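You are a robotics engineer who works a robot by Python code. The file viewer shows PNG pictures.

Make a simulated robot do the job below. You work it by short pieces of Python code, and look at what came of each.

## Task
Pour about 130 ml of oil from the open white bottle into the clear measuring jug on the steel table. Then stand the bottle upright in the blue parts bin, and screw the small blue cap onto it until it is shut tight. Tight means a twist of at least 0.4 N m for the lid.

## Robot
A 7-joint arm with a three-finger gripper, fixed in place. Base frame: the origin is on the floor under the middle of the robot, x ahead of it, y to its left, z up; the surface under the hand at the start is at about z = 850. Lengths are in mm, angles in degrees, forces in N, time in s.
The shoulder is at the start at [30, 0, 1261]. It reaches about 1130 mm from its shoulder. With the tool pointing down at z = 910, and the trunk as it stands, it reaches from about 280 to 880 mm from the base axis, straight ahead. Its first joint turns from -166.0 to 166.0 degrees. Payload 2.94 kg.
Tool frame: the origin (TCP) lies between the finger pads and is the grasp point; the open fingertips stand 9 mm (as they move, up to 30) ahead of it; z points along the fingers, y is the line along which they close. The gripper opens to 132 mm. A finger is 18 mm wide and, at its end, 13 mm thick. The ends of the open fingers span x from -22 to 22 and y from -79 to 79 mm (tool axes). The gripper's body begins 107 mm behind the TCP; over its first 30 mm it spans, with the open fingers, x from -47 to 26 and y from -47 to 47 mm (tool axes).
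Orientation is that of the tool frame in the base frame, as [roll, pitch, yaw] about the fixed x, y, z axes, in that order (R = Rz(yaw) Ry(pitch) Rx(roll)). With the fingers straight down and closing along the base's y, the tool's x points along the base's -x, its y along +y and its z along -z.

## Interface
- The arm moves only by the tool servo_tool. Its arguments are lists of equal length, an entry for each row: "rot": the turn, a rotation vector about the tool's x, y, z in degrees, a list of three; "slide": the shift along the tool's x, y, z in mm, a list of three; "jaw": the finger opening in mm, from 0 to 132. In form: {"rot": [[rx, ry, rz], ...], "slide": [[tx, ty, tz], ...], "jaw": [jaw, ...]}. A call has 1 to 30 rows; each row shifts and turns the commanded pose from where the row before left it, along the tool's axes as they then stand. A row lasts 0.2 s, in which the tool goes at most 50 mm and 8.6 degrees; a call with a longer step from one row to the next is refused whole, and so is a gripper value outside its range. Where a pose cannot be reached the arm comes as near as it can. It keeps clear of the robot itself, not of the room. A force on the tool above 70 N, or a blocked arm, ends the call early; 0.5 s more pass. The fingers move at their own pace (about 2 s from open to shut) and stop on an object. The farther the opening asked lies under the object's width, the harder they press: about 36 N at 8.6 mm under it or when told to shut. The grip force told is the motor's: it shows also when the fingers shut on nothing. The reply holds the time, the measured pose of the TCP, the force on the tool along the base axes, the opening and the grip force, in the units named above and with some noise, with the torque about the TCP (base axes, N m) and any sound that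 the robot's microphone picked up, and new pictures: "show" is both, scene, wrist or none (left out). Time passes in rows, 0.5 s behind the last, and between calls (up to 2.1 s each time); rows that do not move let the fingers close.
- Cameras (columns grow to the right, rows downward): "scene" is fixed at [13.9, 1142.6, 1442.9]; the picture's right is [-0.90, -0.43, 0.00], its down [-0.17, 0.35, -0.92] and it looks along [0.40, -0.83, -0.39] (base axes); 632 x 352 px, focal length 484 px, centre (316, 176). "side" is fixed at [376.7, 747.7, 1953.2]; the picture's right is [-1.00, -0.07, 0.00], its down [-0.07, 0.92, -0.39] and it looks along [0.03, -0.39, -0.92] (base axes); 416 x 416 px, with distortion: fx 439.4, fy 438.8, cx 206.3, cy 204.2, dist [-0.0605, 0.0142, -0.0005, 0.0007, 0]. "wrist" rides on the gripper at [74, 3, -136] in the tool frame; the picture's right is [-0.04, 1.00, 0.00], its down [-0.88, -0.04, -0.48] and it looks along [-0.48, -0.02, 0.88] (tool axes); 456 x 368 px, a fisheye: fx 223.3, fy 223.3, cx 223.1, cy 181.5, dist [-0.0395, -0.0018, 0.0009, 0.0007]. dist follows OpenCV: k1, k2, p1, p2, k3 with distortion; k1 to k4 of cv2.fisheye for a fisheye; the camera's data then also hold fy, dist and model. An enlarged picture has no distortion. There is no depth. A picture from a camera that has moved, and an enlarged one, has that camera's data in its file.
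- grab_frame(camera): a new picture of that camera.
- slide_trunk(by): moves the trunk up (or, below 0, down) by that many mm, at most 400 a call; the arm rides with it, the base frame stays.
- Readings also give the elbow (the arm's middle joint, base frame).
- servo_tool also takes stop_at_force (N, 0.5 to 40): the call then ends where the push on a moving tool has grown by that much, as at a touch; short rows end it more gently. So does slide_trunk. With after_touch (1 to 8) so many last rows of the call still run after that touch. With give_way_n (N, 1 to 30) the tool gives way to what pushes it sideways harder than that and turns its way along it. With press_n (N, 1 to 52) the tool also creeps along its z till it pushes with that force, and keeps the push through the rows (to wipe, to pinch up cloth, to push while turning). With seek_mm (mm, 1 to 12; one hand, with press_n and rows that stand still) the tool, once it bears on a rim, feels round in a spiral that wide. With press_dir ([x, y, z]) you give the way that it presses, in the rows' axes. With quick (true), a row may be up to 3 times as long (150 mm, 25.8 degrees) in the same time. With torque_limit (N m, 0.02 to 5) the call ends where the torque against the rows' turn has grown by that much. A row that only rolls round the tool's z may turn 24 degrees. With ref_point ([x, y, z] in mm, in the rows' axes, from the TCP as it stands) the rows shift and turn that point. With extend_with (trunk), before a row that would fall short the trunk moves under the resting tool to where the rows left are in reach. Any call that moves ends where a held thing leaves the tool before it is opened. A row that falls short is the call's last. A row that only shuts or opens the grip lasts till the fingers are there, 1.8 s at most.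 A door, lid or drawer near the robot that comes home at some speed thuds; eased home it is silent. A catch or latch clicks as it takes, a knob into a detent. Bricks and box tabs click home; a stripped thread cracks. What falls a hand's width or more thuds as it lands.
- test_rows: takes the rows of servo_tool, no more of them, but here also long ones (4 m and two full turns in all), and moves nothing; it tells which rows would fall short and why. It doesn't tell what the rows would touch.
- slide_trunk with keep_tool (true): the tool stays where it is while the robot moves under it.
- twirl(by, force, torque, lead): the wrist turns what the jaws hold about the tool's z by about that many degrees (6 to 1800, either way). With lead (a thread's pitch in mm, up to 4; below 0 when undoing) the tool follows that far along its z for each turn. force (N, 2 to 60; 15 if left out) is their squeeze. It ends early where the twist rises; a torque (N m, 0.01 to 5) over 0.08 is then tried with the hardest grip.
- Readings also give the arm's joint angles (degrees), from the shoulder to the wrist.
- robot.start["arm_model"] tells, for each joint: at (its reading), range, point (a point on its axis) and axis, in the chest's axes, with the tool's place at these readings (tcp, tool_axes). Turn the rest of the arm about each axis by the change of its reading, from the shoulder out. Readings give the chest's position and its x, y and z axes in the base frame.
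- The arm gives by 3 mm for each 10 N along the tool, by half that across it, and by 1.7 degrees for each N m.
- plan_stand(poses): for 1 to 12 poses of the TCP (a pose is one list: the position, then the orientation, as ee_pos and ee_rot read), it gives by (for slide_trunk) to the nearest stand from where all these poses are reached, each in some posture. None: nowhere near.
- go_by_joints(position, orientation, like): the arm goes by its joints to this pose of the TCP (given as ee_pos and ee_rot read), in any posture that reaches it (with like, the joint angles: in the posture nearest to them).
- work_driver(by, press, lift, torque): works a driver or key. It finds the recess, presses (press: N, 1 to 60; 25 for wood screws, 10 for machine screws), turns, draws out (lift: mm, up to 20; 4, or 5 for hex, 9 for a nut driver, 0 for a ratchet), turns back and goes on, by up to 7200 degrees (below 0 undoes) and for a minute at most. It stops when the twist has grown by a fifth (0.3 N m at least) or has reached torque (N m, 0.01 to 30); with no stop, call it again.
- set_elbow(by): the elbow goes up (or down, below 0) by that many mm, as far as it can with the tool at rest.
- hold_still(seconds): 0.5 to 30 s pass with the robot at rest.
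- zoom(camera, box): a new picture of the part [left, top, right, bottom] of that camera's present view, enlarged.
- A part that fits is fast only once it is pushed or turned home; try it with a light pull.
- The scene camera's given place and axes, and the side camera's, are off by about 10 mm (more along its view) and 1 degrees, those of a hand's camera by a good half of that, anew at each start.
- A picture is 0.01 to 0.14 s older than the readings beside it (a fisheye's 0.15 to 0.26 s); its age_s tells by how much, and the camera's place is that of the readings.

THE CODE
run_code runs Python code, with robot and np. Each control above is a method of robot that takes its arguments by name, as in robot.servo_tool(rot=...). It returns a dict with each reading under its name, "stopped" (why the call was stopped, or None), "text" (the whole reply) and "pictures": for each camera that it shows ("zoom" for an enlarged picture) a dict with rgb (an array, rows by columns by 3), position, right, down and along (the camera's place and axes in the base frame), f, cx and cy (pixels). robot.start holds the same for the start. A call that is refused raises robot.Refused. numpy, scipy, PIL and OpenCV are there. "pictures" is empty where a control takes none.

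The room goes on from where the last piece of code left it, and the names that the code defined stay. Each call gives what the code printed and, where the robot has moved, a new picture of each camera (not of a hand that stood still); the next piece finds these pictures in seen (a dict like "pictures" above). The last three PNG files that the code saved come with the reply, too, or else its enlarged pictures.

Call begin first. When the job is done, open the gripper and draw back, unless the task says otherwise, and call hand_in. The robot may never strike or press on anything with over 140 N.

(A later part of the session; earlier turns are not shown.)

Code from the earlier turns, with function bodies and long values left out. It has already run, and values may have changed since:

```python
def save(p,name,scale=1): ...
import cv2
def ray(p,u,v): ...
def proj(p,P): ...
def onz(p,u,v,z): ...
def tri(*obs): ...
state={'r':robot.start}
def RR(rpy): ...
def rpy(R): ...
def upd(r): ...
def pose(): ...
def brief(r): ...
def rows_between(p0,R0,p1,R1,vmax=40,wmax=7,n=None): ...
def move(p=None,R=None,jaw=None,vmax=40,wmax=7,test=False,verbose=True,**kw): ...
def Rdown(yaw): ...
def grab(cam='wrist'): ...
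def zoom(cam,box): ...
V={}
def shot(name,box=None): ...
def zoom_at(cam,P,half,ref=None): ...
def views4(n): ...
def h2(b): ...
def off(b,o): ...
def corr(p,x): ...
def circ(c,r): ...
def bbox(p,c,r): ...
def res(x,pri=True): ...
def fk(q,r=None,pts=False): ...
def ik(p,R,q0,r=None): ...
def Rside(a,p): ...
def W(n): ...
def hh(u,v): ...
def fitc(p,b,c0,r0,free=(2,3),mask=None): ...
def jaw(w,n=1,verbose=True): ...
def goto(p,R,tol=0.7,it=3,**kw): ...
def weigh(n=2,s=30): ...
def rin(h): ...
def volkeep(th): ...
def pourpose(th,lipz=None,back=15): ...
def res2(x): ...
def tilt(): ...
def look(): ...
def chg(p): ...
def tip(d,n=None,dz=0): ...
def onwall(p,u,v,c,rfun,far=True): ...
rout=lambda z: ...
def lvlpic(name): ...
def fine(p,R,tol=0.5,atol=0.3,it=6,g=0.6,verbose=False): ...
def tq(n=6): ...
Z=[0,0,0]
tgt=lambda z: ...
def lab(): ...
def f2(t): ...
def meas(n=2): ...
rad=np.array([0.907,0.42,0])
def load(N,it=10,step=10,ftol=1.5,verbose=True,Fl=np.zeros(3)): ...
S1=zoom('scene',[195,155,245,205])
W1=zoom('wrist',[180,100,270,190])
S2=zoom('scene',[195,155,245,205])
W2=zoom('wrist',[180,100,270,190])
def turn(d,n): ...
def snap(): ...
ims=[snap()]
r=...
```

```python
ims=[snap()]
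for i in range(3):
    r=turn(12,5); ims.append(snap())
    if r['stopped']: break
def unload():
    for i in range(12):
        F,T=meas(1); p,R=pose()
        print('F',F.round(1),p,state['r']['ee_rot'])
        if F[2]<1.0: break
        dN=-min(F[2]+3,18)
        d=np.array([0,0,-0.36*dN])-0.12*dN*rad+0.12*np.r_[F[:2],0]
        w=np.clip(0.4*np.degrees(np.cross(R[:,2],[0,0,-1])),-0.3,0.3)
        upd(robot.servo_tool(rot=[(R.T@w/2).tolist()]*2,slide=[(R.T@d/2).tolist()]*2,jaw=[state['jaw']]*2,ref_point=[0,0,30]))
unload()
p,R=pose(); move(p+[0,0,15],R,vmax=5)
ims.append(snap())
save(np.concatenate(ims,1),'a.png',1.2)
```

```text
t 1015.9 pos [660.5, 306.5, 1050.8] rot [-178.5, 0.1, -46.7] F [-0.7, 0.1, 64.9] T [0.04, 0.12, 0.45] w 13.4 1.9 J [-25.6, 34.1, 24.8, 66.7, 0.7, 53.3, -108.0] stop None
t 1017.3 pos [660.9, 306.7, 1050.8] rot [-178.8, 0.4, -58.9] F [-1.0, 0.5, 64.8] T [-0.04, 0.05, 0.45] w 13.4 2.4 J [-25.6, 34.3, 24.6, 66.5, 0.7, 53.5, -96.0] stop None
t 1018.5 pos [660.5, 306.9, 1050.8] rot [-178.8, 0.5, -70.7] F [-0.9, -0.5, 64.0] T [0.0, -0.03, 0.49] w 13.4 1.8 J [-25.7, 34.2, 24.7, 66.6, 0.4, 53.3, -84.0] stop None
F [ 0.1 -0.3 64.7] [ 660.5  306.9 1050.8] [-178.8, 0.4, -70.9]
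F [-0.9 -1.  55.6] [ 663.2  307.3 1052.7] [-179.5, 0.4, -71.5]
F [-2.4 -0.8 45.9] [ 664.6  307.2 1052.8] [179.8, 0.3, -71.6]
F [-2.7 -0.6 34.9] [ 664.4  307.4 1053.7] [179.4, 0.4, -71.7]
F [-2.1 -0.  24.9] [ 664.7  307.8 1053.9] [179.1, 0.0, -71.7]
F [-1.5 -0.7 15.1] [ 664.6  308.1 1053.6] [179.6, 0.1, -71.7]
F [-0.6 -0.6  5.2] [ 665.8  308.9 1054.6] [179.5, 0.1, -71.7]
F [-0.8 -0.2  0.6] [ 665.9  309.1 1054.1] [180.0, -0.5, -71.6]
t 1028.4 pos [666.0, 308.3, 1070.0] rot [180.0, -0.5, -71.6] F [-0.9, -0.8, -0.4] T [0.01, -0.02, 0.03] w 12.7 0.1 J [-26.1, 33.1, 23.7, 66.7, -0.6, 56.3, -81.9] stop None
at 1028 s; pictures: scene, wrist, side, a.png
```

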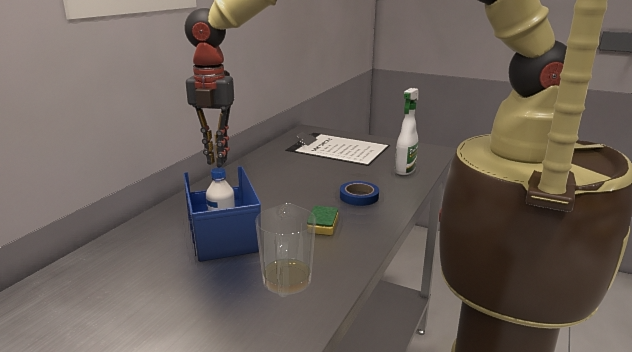

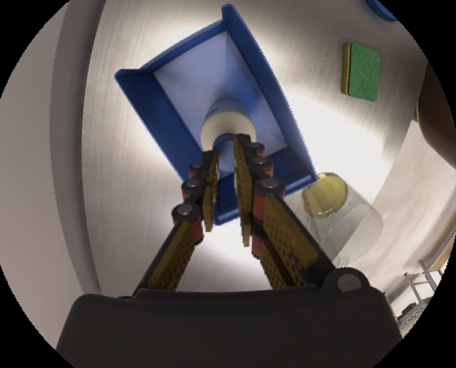

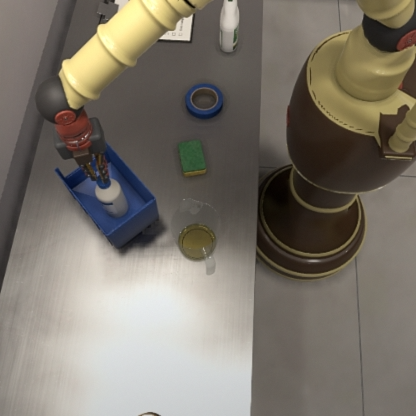

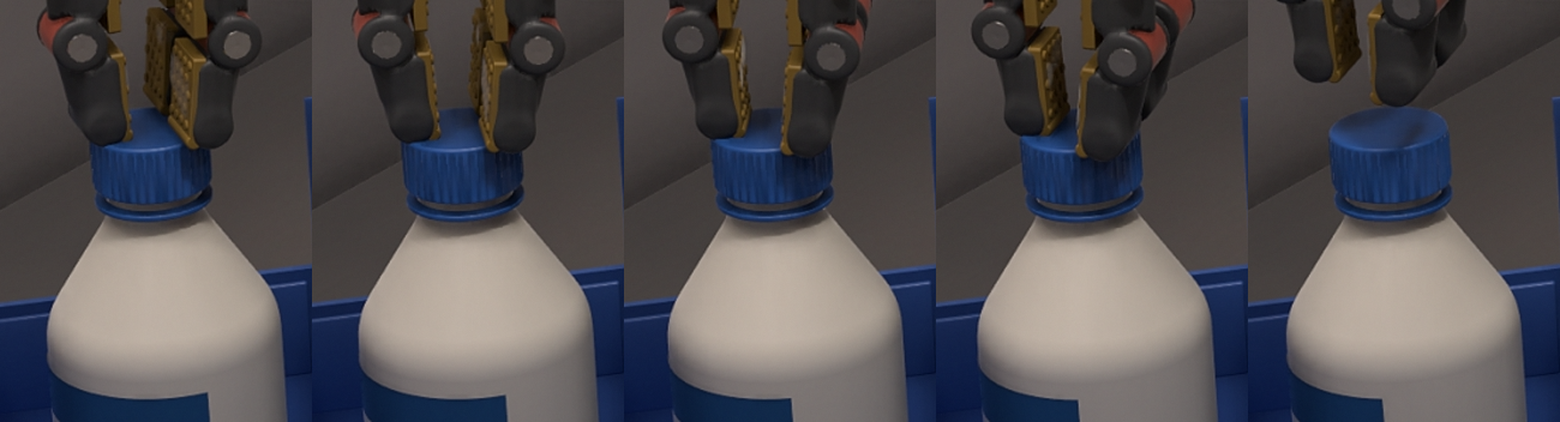

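```python
jaw(48,2)
move([666,309,1072],Rdown(190),wmax=8)
move([666,309,1046],Rdown(190),vmax=4,stop_at_force=4)
fine([666,309,1043],Rdown(190),tol=0.9,it=3)
jaw(36,1); jaw(22,3); tq(2)
p,R=pose()
move(p+[0,0,5],Rdown(190),vmax=2); tq(4)
move([642.5,368,p[2]+5],Rdown(190),vmax=5,stop_at_force=3); tq(2)
save(zoom('wrist',[130,50,330,250]),'a.png',2); Sb0=zoom('side',[45,130,170,255]); save(Sb0,'b.png',2)
```

```text
t 1029.6 pos [665.9, 307.8, 1070.1] rot [179.9, -0.6, -71.6] F [-0.4, -0.4, -0.5] T [0.01, 0.01, 0.0] w 47.5 0.0 J [-26.0, 33.1, 23.7, 66.7, -0.6, 56.4, -82.0] stop None
t 1032.6 pos [665.7, 310.3, 1070.7] rot [179.7, -0.4, -170.4] F [0.2, -0.5, -0.8] T [-0.01, -0.02, 0.01] w 47.5 0.0 J [-25.9, 33.1, 23.6, 66.6, 0.4, 56.6, 16.1] stop None
t 1034.5 pos [667.1, 308.1, 1046.8] rot [-179.8, 0.1, -169.8] F [-0.1, 0.7, 1.4] T [-0.02, 0.0, -0.01] w 47.5 0.1 J [-25.9, 34.2, 24.5, 66.7, -0.3, 54.2, 15.8] stop None
t 1039.2 pos [666.6, 309.1, 1043.5] rot [180.0, 0.2, -170.0] F [-0.3, 0.5, -0.2] T [-0.02, 0.0, 0.0] w 47.5 0.1 J [-25.9, 34.2, 24.7, 66.8, 0.0, 53.6, 15.9] stop None
t 1040.0 pos [666.5, 308.5, 1043.5] rot [180.0, 0.1, -170.0] F [0.3, -1.1, -0.1] T [-0.02, 0.03, -0.01] w 35.5 0.0 J [-25.8, 34.3, 24.7, 66.8, 0.0, 53.7, 15.9] stop None
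t 1041.4 pos [666.9, 309.2, 1043.5] rot [-179.9, 0.1, -170.0] F [-0.5, 0.1, 0.4] T [0.0, 0.01, -0.01] w 31.1 30.6 J [-25.9, 34.4, 24.6, 66.6, -0.1, 53.9, 16.0] stop None
T [0.025, 0.005, 0.0] F [-0.1  0.2  0. ] pos [666.9, 309.2, 1043.5] [-179.9, 0.0, -170.0] w 31.1 30.5
t 1043.2 pos [665.6, 309.0, 1048.5] rot [-179.9, 0.0, -170.0] F [-0.5, 0.4, -1.6] T [-0.01, 0.0, 0.02] w 31.1 30.6 J [-25.9, 34.2, 24.5, 66.7, -0.1, 54.3, 16.0] stop None
T [0.002, -0.012, 0.005] F [-0.2 -0.  -1. ] pos [666.1, 309.8, 1048.7] [-179.9, 0.0, -170.0] w 31.1 29.6
t 1048.5 pos [643.0, 367.5, 1049.2] rot [179.6, 0.3, -170.1] F [-0.2, 0.4, -0.9] T [0.0, -0.05, 0.01] w 31.1 30.3 J [-30.8, 34.8, 24.1, 65.8, 0.4, 54.5, 20.6] stop None
T [0.0, -0.015, 0.0] F [ 0.3  0.1 -1.5] pos [642.9, 367.1, 1048.7] [179.6, 0.3, -170.1] w 31.1 30.4
at 1049 s; pictures: scene, wrist, side, a.png, b.png
```

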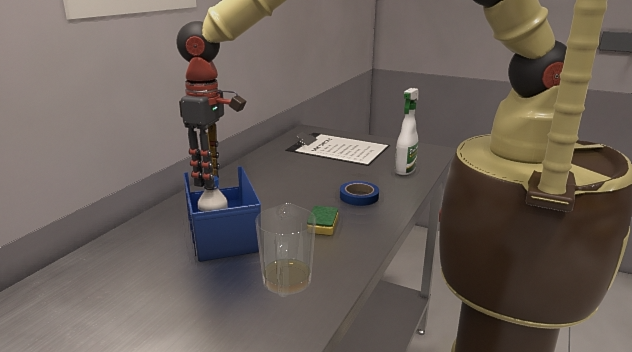

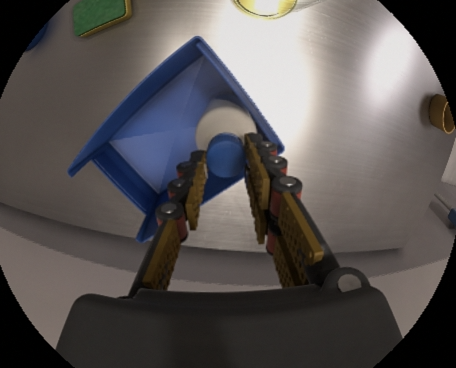

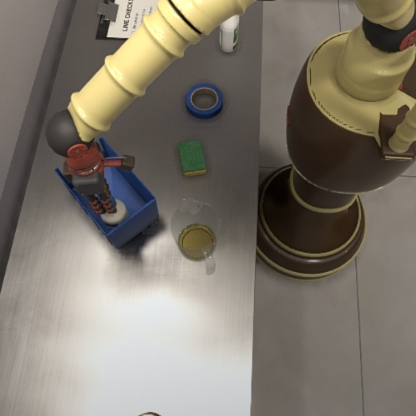

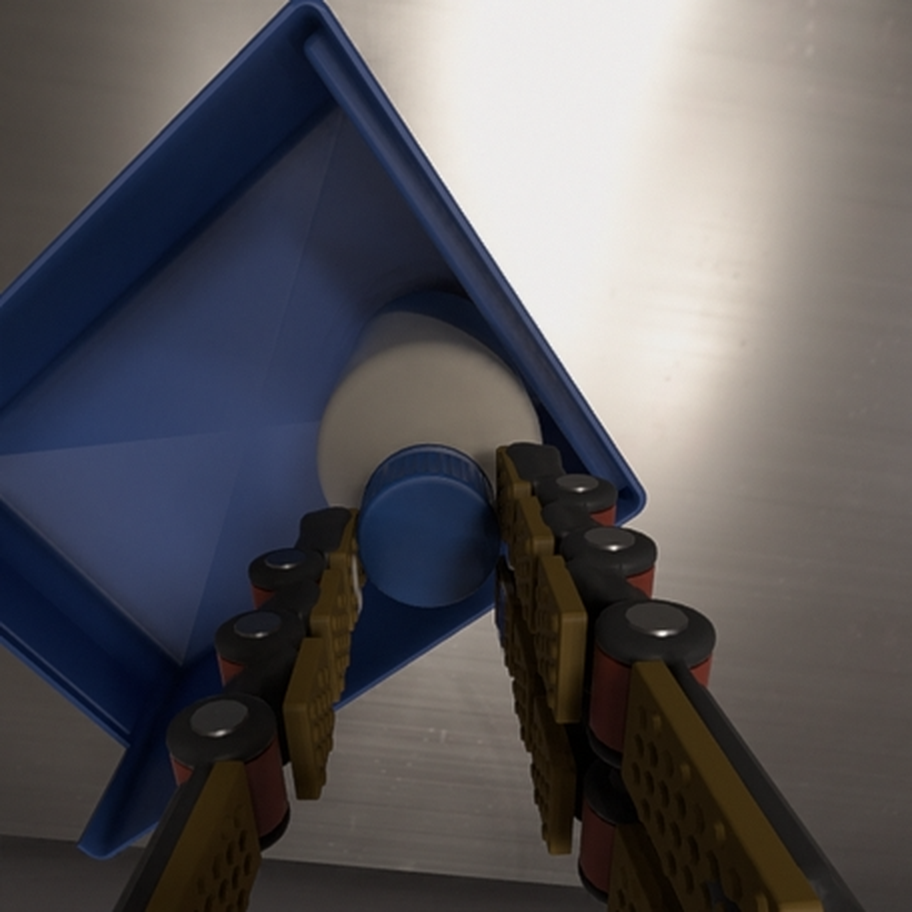

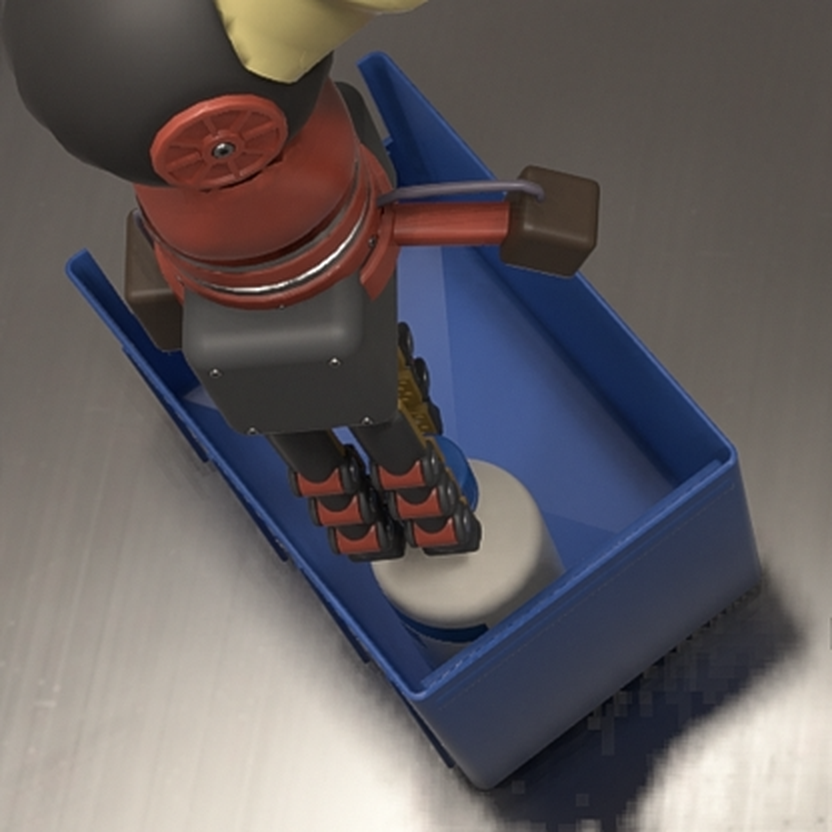

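```python
def binshift():
    q=zoom('side',[45,130,170,255])['rgb'].astype(np.float32); o=[]
    bl=lambda a: a[...,2]-a[...,0]
    for (u,v) in ((367,228),(240,385),(38,132)):
        t=bl(Sb0['rgb'].astype(np.float32))[v-14:v+14,u-14:u+14]; s=bl(q)[v-30:v+30,u-30:u+30]
        m=cv2.matchTemplate(np.ascontiguousarray(s),np.ascontiguousarray(t),cv2.TM_CCOEFF_NORMED); j,i=np.unravel_index(m.argmax(),m.shape); o.append((int(i-16),int(j-16)))
    return o
for i in range(10):
    p,R=pose()
    r=upd(robot.servo_tool(rot=[Z]*2,slide=[(R.T@np.array([0,1.25,0])).tolist()]*2,jaw=[22]*2))
    F,T=meas(3); b=binshift(); print(F.round(1),T.round(2),pose()[0],b)
    if np.hypot(*F[:2])>2.5 or abs(b[1][1])>=2: break
save(zoom('wrist',[130,50,330,250]),'a.png',2); save(zoom('side',[45,130,170,255]),'b.png',2)
```

```text
[-0.1 -0.3 -1.2] [ 0.   -0.02 -0.01] [ 643.5  368.8 1047.9] [(0, 0), (0, 0), (0, 0)]
[ 0.1  0.1 -1.2] [-0.01 -0.03  0.01] [ 643.5  372.2 1049. ] [(0, 0), (0, 0), (0, 0)]
[ 0.1  0.1 -1.2] [ 0.   -0.01 -0.01] [ 643.7  374.  1048.3] [(0, 0), (0, 0), (0, 0)]
[ 0.2 -0.3 -1.2] [-0.06 -0.06  0.01] [ 642.7  377.6 1049.9] [(1, 1), (1, 1), (0, 1)]
[ 0.3 -0.6 -0.9] [-0.07 -0.08 -0.03] [ 643.6  380.1 1048.2] [(1, 1), (2, 2), (1, 2)]
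at 1061 s; pictures: scene, wrist, side, a.png, b.png
```

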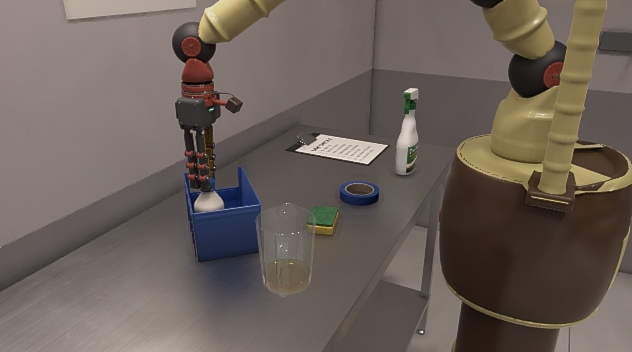

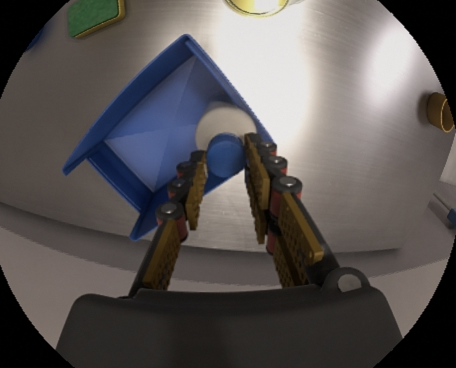

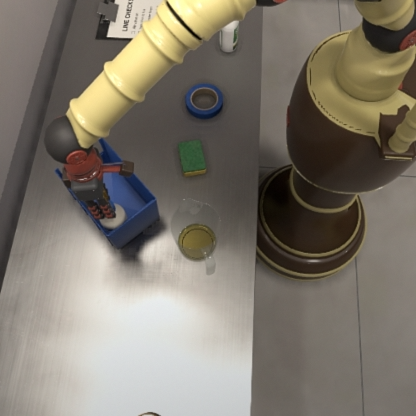

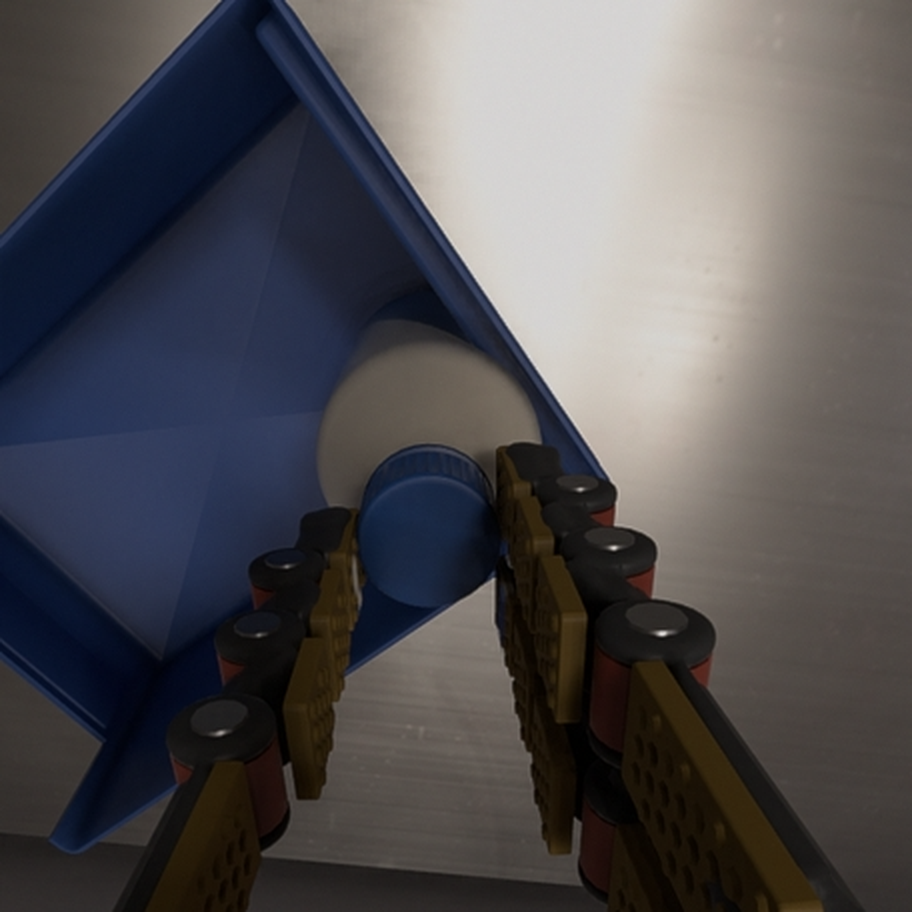

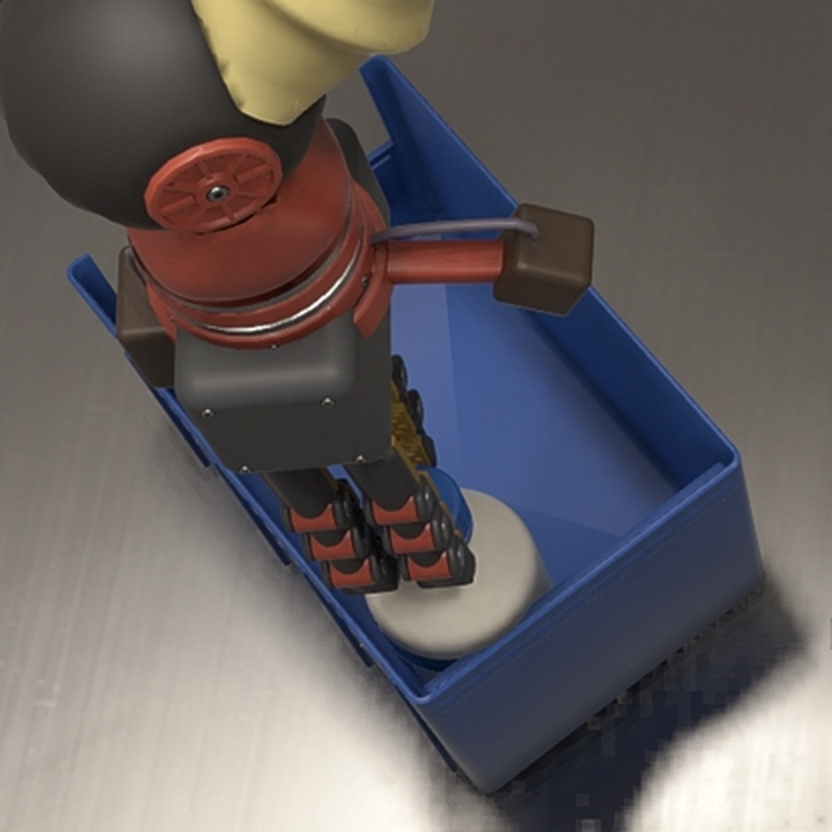

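```python
e1=np.array([0.702,0.712,0]); e2=np.array([0.703,-0.711,0])
Sb0=zoom('side',[45,130,170,255])
for i in range(7):
    p,R=pose()
    r=upd(robot.servo_tool(rot=[Z]*2,slide=[(R.T@(e1*1.0)).tolist()]*2,jaw=[22]*2))
    F,T=meas(3); b=binshift(); print(F.round(1),T.round(2),pose()[0],b)
    if np.hypot(*F[:2])>2.5 or (b[1][1]-b[1][0])>=2: break
save(zoom('wrist',[130,50,330,250]),'a.png',2); save(zoom('side',[85,185,150,250]),'b.png',2)
```

```text
[ 0.3 -0.4 -1.1] [-0.05 -0.05 -0.01] [ 644.4  380.6 1048.1] [(1, 1), (1, 1), (0, 1)]
[-0.2 -0.7 -1.4] [-0.12  0.04  0.01] [ 645.3  381.9 1049.5] [(1, 1), (0, 0), (0, 1)]
[-0.4 -0.9 -0.9] [-0.13  0.09  0.02] [ 646.3  383.1 1048.6] [(-1, 3), (-2, 2), (-1, 1)]
at 1067 s; pictures: scene, wrist, side, a.png, b.png
```

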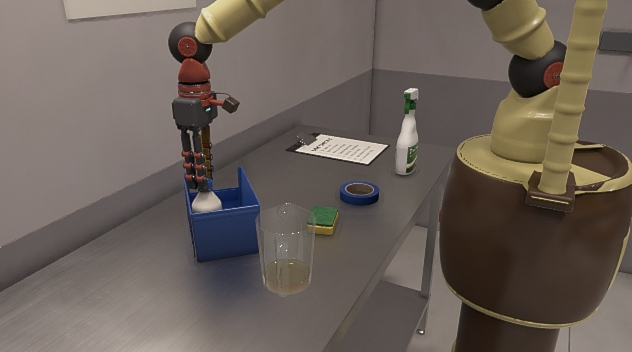

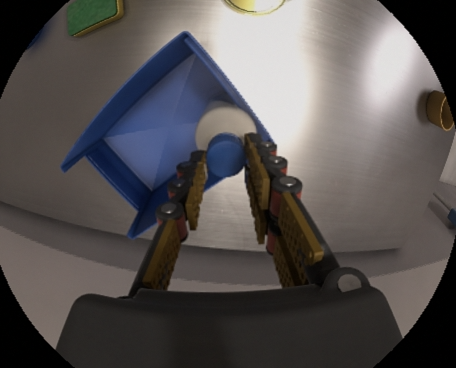

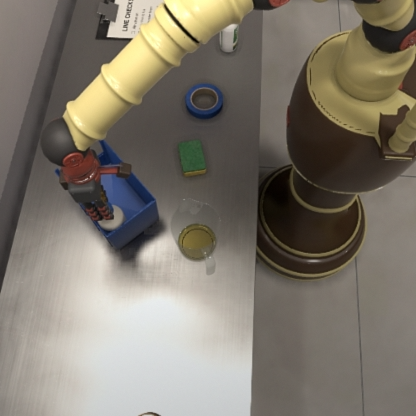

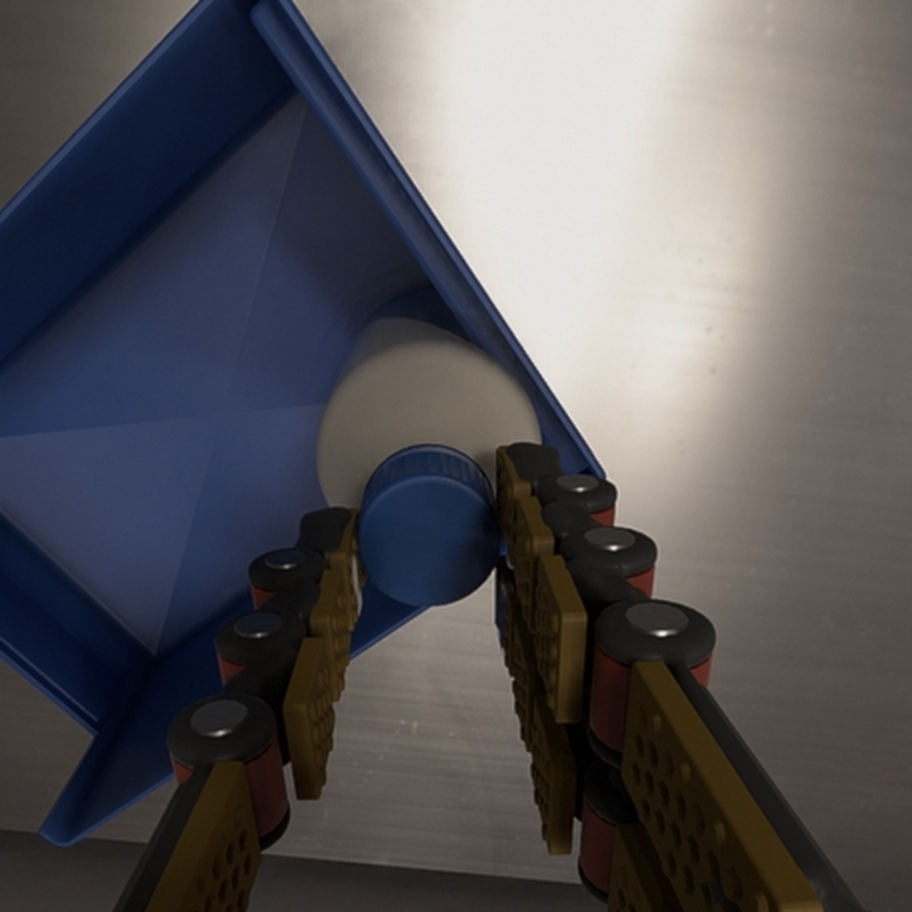

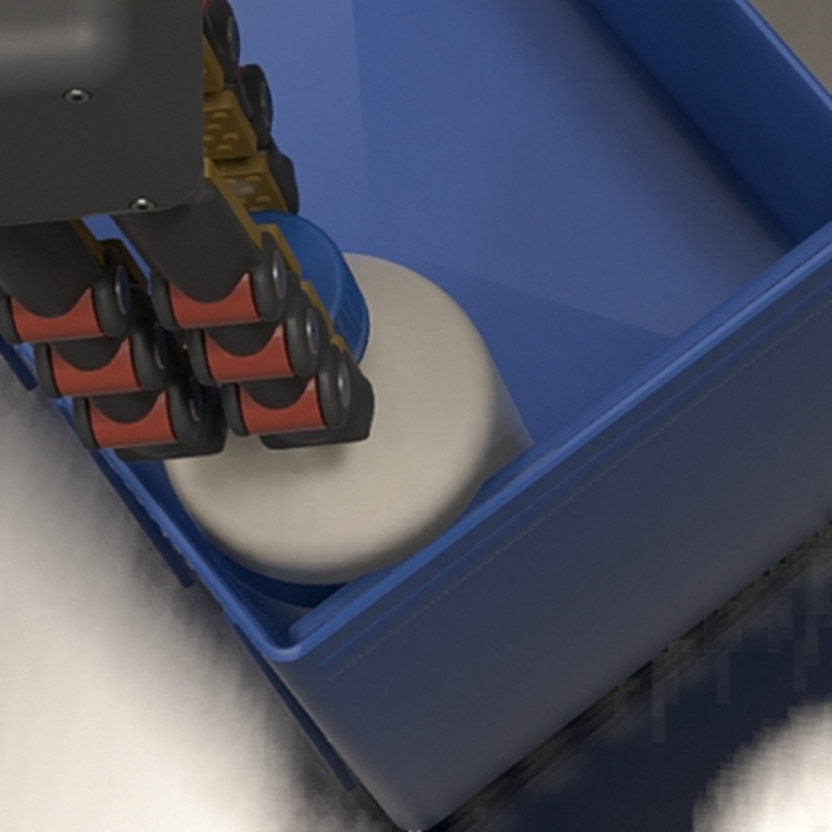

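```python
r=upd(robot.servo_tool(rot=[Z]*10,slide=[[0,0,1]]*10,jaw=[22]*10,stop_at_force=2.5)); brief(r); tq(2)
pK,RK=pose()
jaw(36,2); jaw(48,1)
move([pK[0],pK[1],1066],Rdown(195),vmax=5)
shot('r'); V['r_cap']=zoom('wrist',[180,100,270,190]); save(V['r_cap'],'a.png',2)
jaw(13,2)
fine([pK[0],pK[1],1060],Rdown(195),tol=0.8,it=4)
save(zoom('wrist',[180,100,270,190]),'b.png',2); save(zoom('scene',[182,168,232,218]),'c.png',2)
```

```text
t 1069.6 pos [648.6, 382.5, 1043.7] rot [179.7, 0.1, -170.1] F [-1.1, 0.1, 0.3] T [-0.07, 0.07, -0.02] w 31.1 30.6 J [-31.7, 37.2, 23.2, 63.4, 0.3, 55.5, 21.6] stop stopped in row 8: the force on the tool changed by as much as was asked; the commanded pose now lies on the row's line, as far along as the tool got
T [-0.06, 0.025, -0.005] F [-0.3 -0.4  0.4] pos [648.5, 382.4, 1043.7] [179.7, 0.1, -170.1] w 31.1 30.6
t 1071.6 pos [646.7, 383.3, 1043.4] rot [179.8, 0.0, -170.1] F [-0.4, 0.8, -0.2] T [-0.01, -0.02, 0.0] w 36.1 0.1 J [-31.8, 37.2, 23.2, 63.5, 0.3, 55.5, 21.7] stop None
t 1072.5 pos [647.2, 383.4, 1043.1] rot [179.8, 0.0, -170.1] F [-0.4, -0.2, -0.4] T [0.0, -0.02, 0.02] w 48.4 0.0 J [-31.7, 37.4, 23.1, 63.3, 0.2, 55.7, 21.7] stop None
t 1073.8 pos [648.9, 383.1, 1067.0] rot [179.8, 0.1, -165.0] F [-0.5, 0.0, 0.2] T [0.03, -0.01, -0.03] w 47.9 0.0 J [-31.7, 36.3, 22.2, 63.2, 0.1, 57.9, 16.6] stop None
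t 1075.7 pos [648.5, 383.4, 1066.7] rot [179.9, 0.0, -165.0] F [0.1, 0.0, 0.5] T [0.0, -0.01, -0.02] w 13.1 0.1 J [-31.7, 36.3, 22.2, 63.2, 0.1, 58.0, 16.6] stop None
t 1081.7 pos [648.1, 382.3, 1060.6] rot [179.9, 0.0, -165.0] F [0.5, 0.3, 0.4] T [0.02, 0.01, 0.0] w 13.1 0.2 J [-31.7, 36.8, 22.4, 63.1, 0.1, 57.4, 16.6] stop None
at 1082 s; pictures: scene, wrist, side, a.png, b.png, c.png
```

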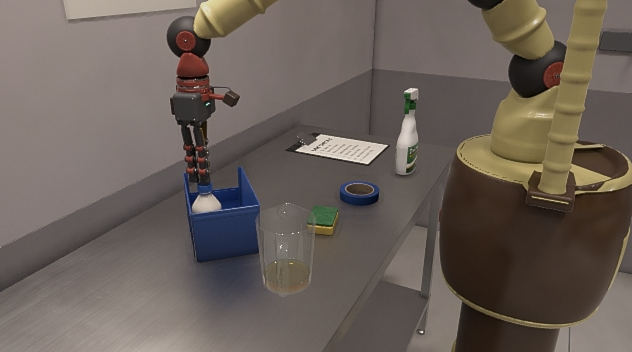

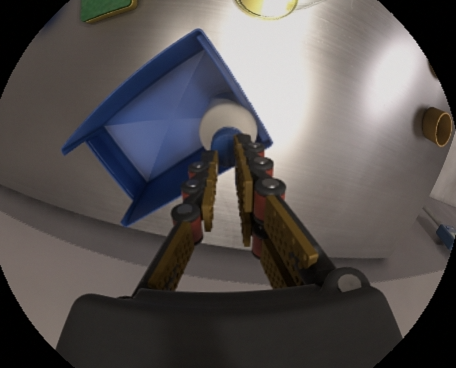

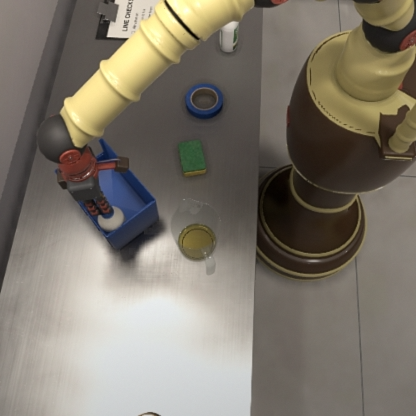

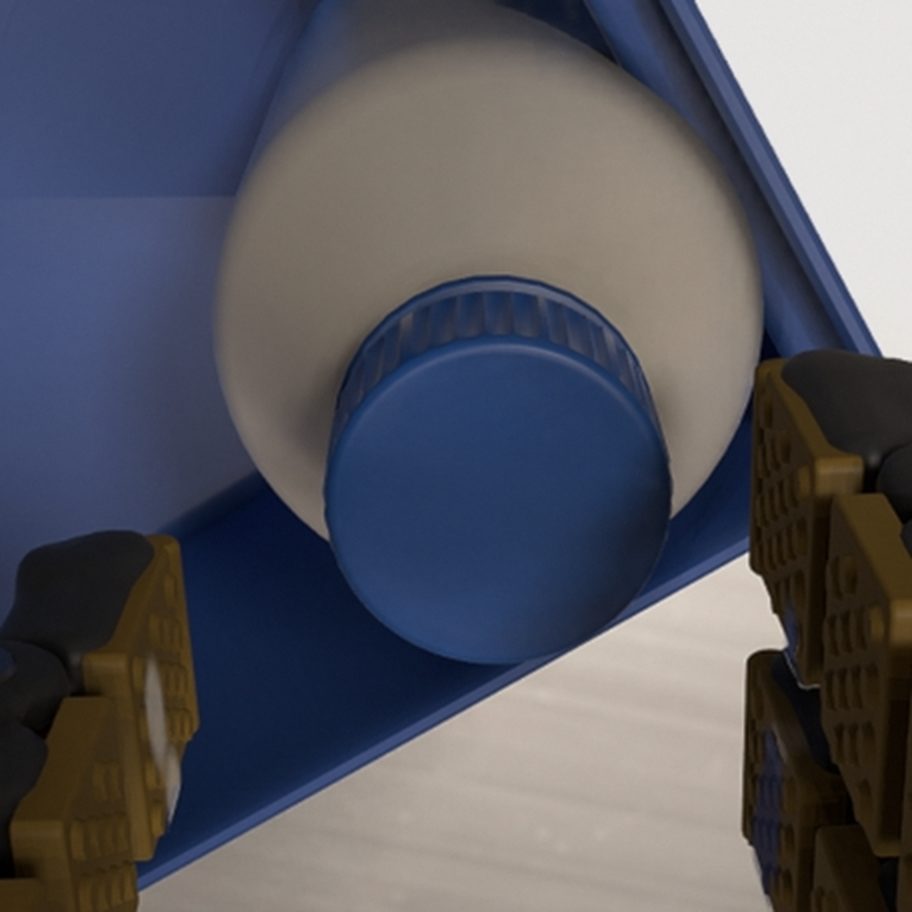

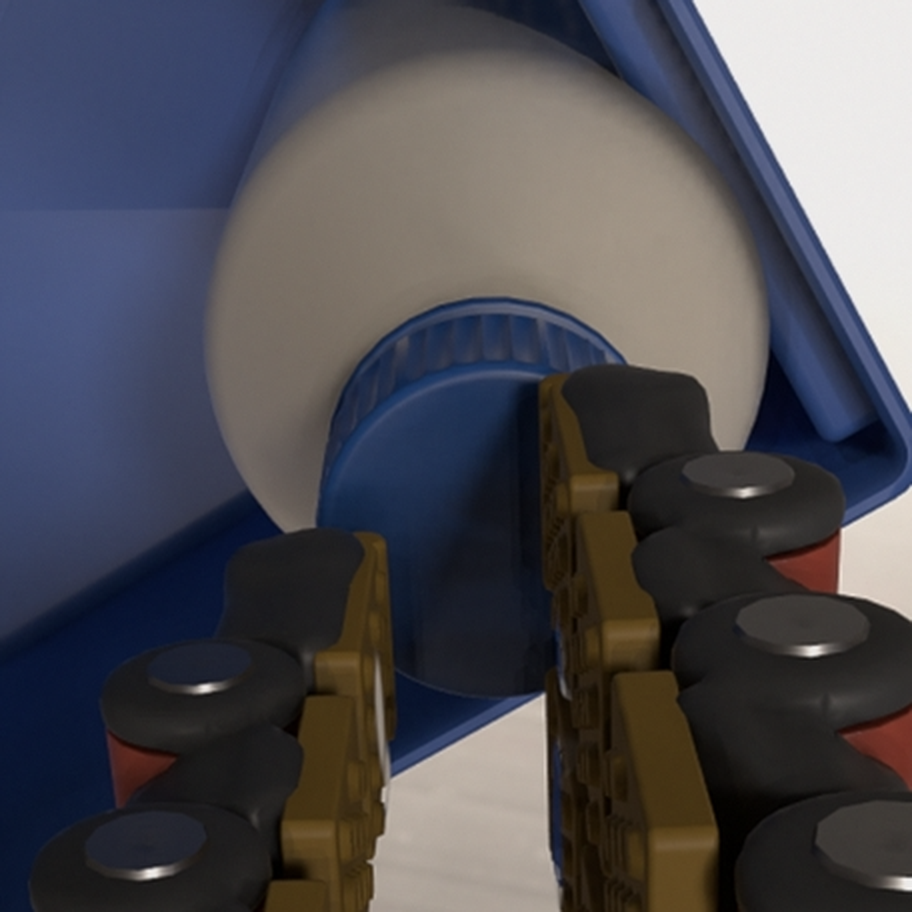

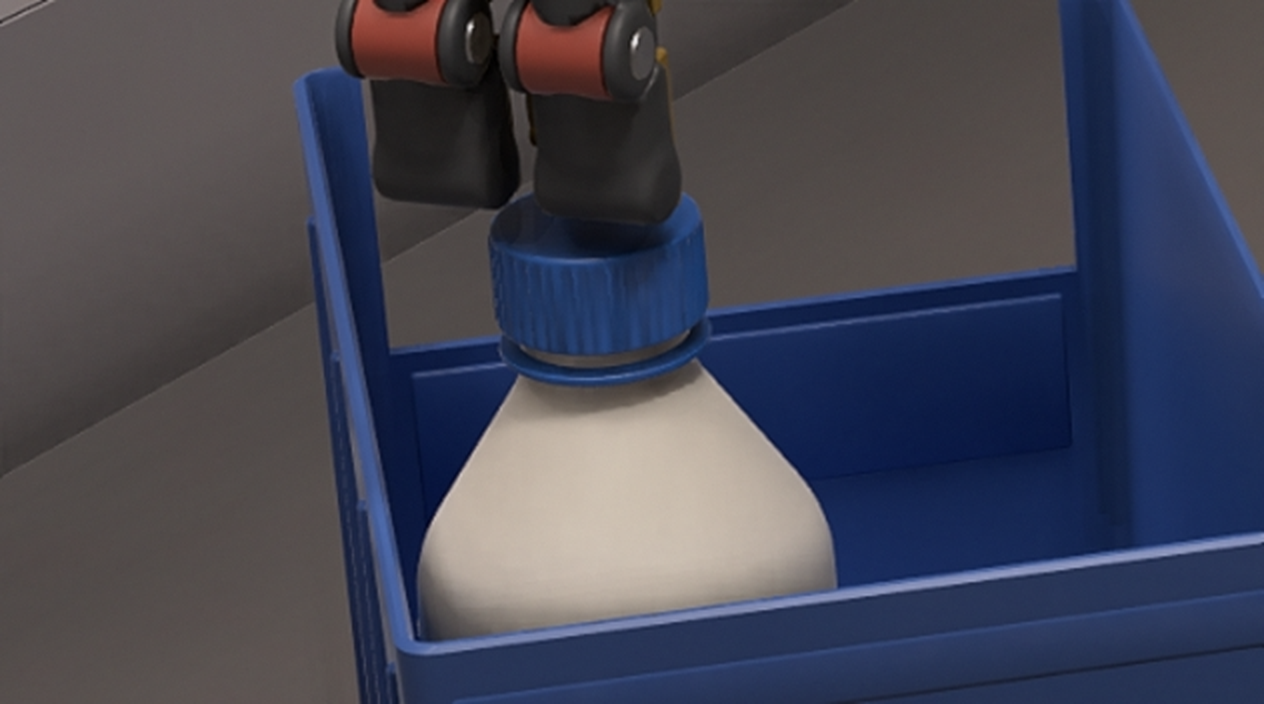

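```python
y,e=fitc(W('r_cap'),h2([326,671,336,664]),[645,383,1025.4],15.93,free=(0,1)); print(y,e); C6=y[:3].copy()
move([C6[0],C6[1],1061],Rdown(195),vmax=3)
fine([C6[0],C6[1],1060],Rdown(195),tol=0.7,it=5)
r=upd(robot.servo_tool(rot=[Z]*12,slide=[[0,0,1]]*12,jaw=[13]*12,stop_at_force=3)); brief(r)
tq(2)
save(zoom('wrist',[180,100,270,190]),'a.png',2); save(zoom('scene',[182,168,232,218]),'b.png',2)
```

```text
[ 643.98  384.53 1025.4    15.93] [-0.04  0.04  0.12 -0.13]
t 1082.3 pos [643.6, 384.4, 1060.5] rot [179.9, 0.0, -165.0] F [0.5, 0.0, 1.2] T [0.0, -0.02, -0.05] w 13.1 0.1 J [-32.1, 36.2, 22.6, 63.6, 0.1, 57.2, 17.0] stop None
t 1083.3 pos [644.0, 384.5, 1060.3] rot [179.9, 0.0, -165.0] F [-0.5, 0.3, -0.4] T [-0.03, -0.02, -0.01] w 13.1 0.0 J [-32.1, 36.3, 22.6, 63.6, 0.1, 57.2, 17.0] stop None
t 1085.8 pos [642.9, 385.7, 1055.0] rot [-179.9, -0.1, -164.9] F [-0.1, -0.3, 0.8] T [-0.06, 0.0, 0.0] w 13.1 0.1 J [-32.1, 36.7, 22.8, 63.5, 0.1, 56.7, 17.0] stop stopped in row 10: the force on the tool changed by as much as was asked; the commanded pose now lies on the row's line, as far along as the tool got
T [-0.025, -0.01, 0.005] F [-0.1 -0.3  0.5] pos [642.9, 385.7, 1055.0] [-179.9, 0.0, -164.9] w 13.1 0.1
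at 1087 s; pictures: scene, wrist, side, a.png, b.png
```

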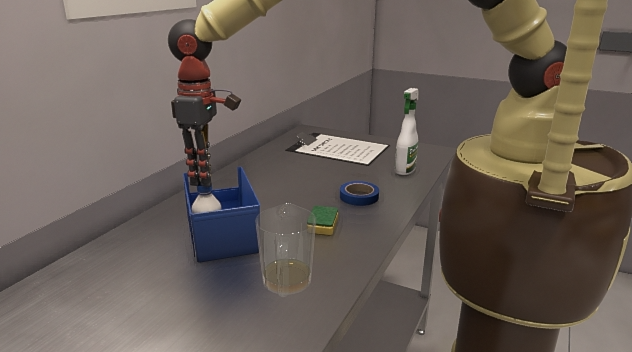

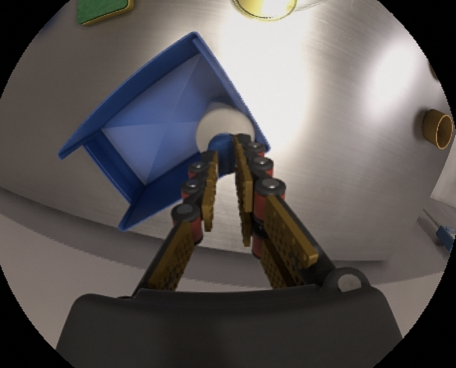

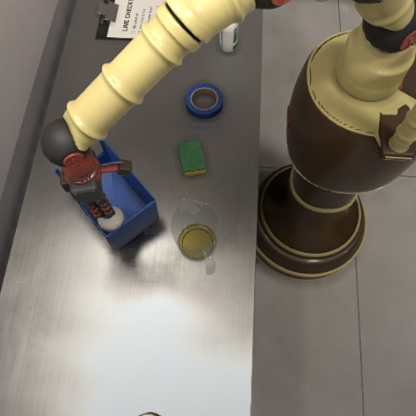

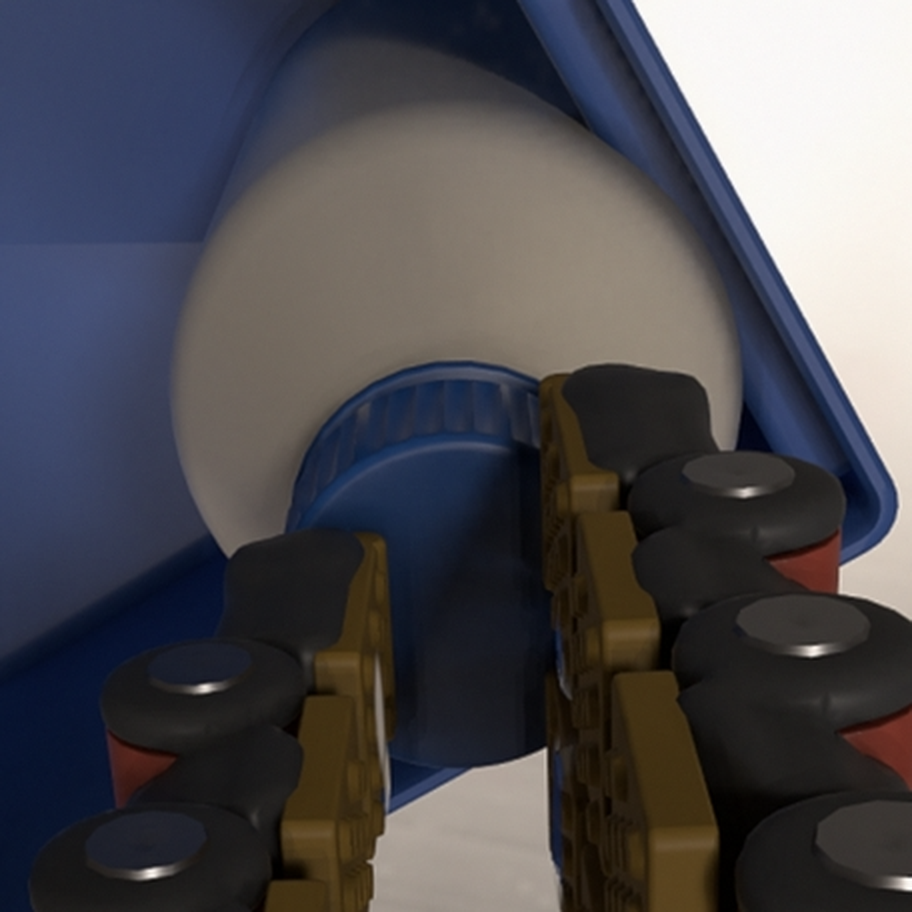

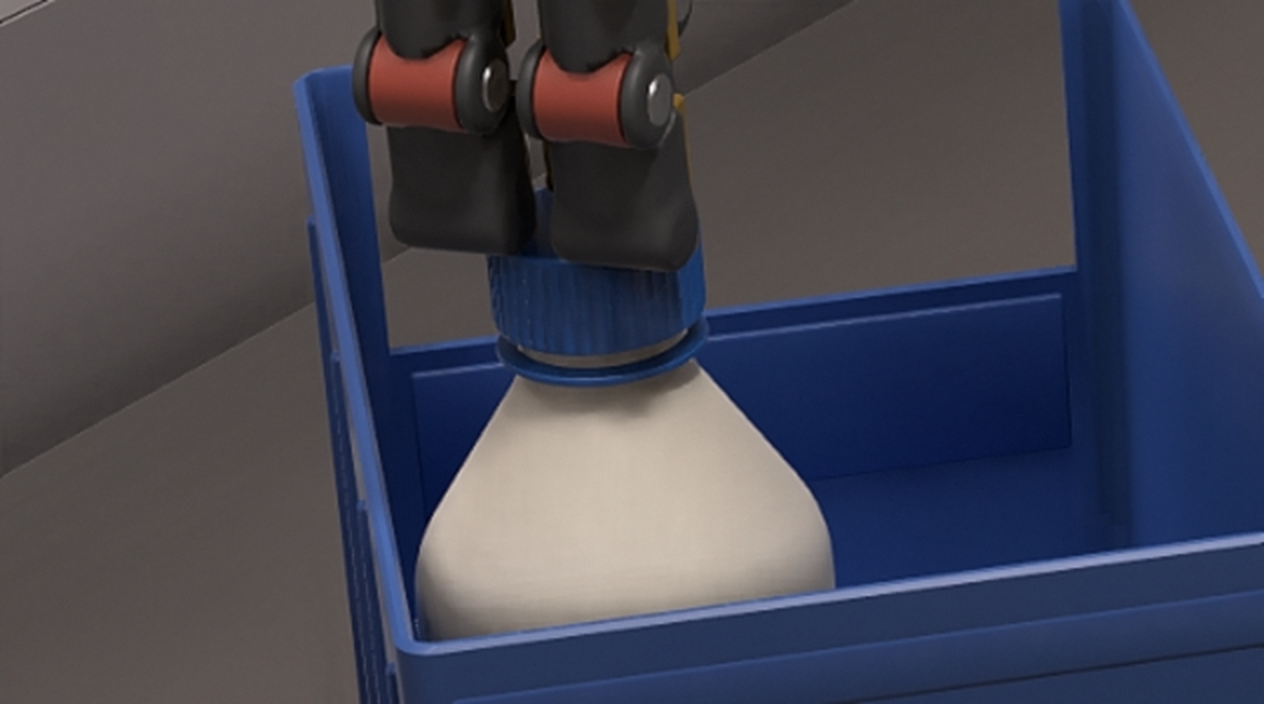

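```python
p,R=pose(); tgt2=p+R@np.array([3.0,-0.6,0])
move(p+[0,0,5],R,vmax=3)
fine([tgt2[0],tgt2[1],1058.5],Rdown(195),tol=0.7,it=5,g=0.8)
r=upd(robot.servo_tool(rot=[Z]*10,slide=[[0,0,1]]*10,jaw=[13]*10,stop_at_force=3)); brief(r)
tq(2)
save(zoom('wrist',[180,100,270,190]),'a.png',2)
```

```text
t 1087.7 pos [643.5, 385.9, 1058.4] rot [-179.9, 0.0, -164.9] F [0.4, 0.3, -1.0] T [-0.03, -0.03, 0.0] w 13.1 0.1 J [-32.0, 36.4, 22.6, 63.5, 0.1, 57.0, 17.0] stop None
t 1096.5 pos [638.9, 383.3, 1058.4] rot [-179.9, 0.0, -164.9] F [-0.5, 0.2, 1.1] T [0.02, 0.04, 0.05] w 13.1 0.0 J [-32.2, 35.7, 23.0, 64.4, 0.1, 56.5, 17.1] stop None
t 1098.5 pos [641.1, 384.0, 1053.9] rot [-179.9, 0.0, -164.9] F [-0.2, 0.2, 0.3] T [0.02, -0.01, 0.01] w 13.1 0.1 J [-32.1, 35.9, 23.2, 64.3, 0.1, 56.2, 17.0] stop stopped in row 8: the force on the tool changed by as much as was asked; the commanded pose now lies on the row's line, as far along as the tool got
T [0.005, -0.03, 0.01] F [-0.2  0.1  0.9] pos [641.1, 384.0, 1053.9] [-179.9, 0.0, -164.9] w 13.1 0.1
at 1099 s; pictures: scene, wrist, side, a.png
```

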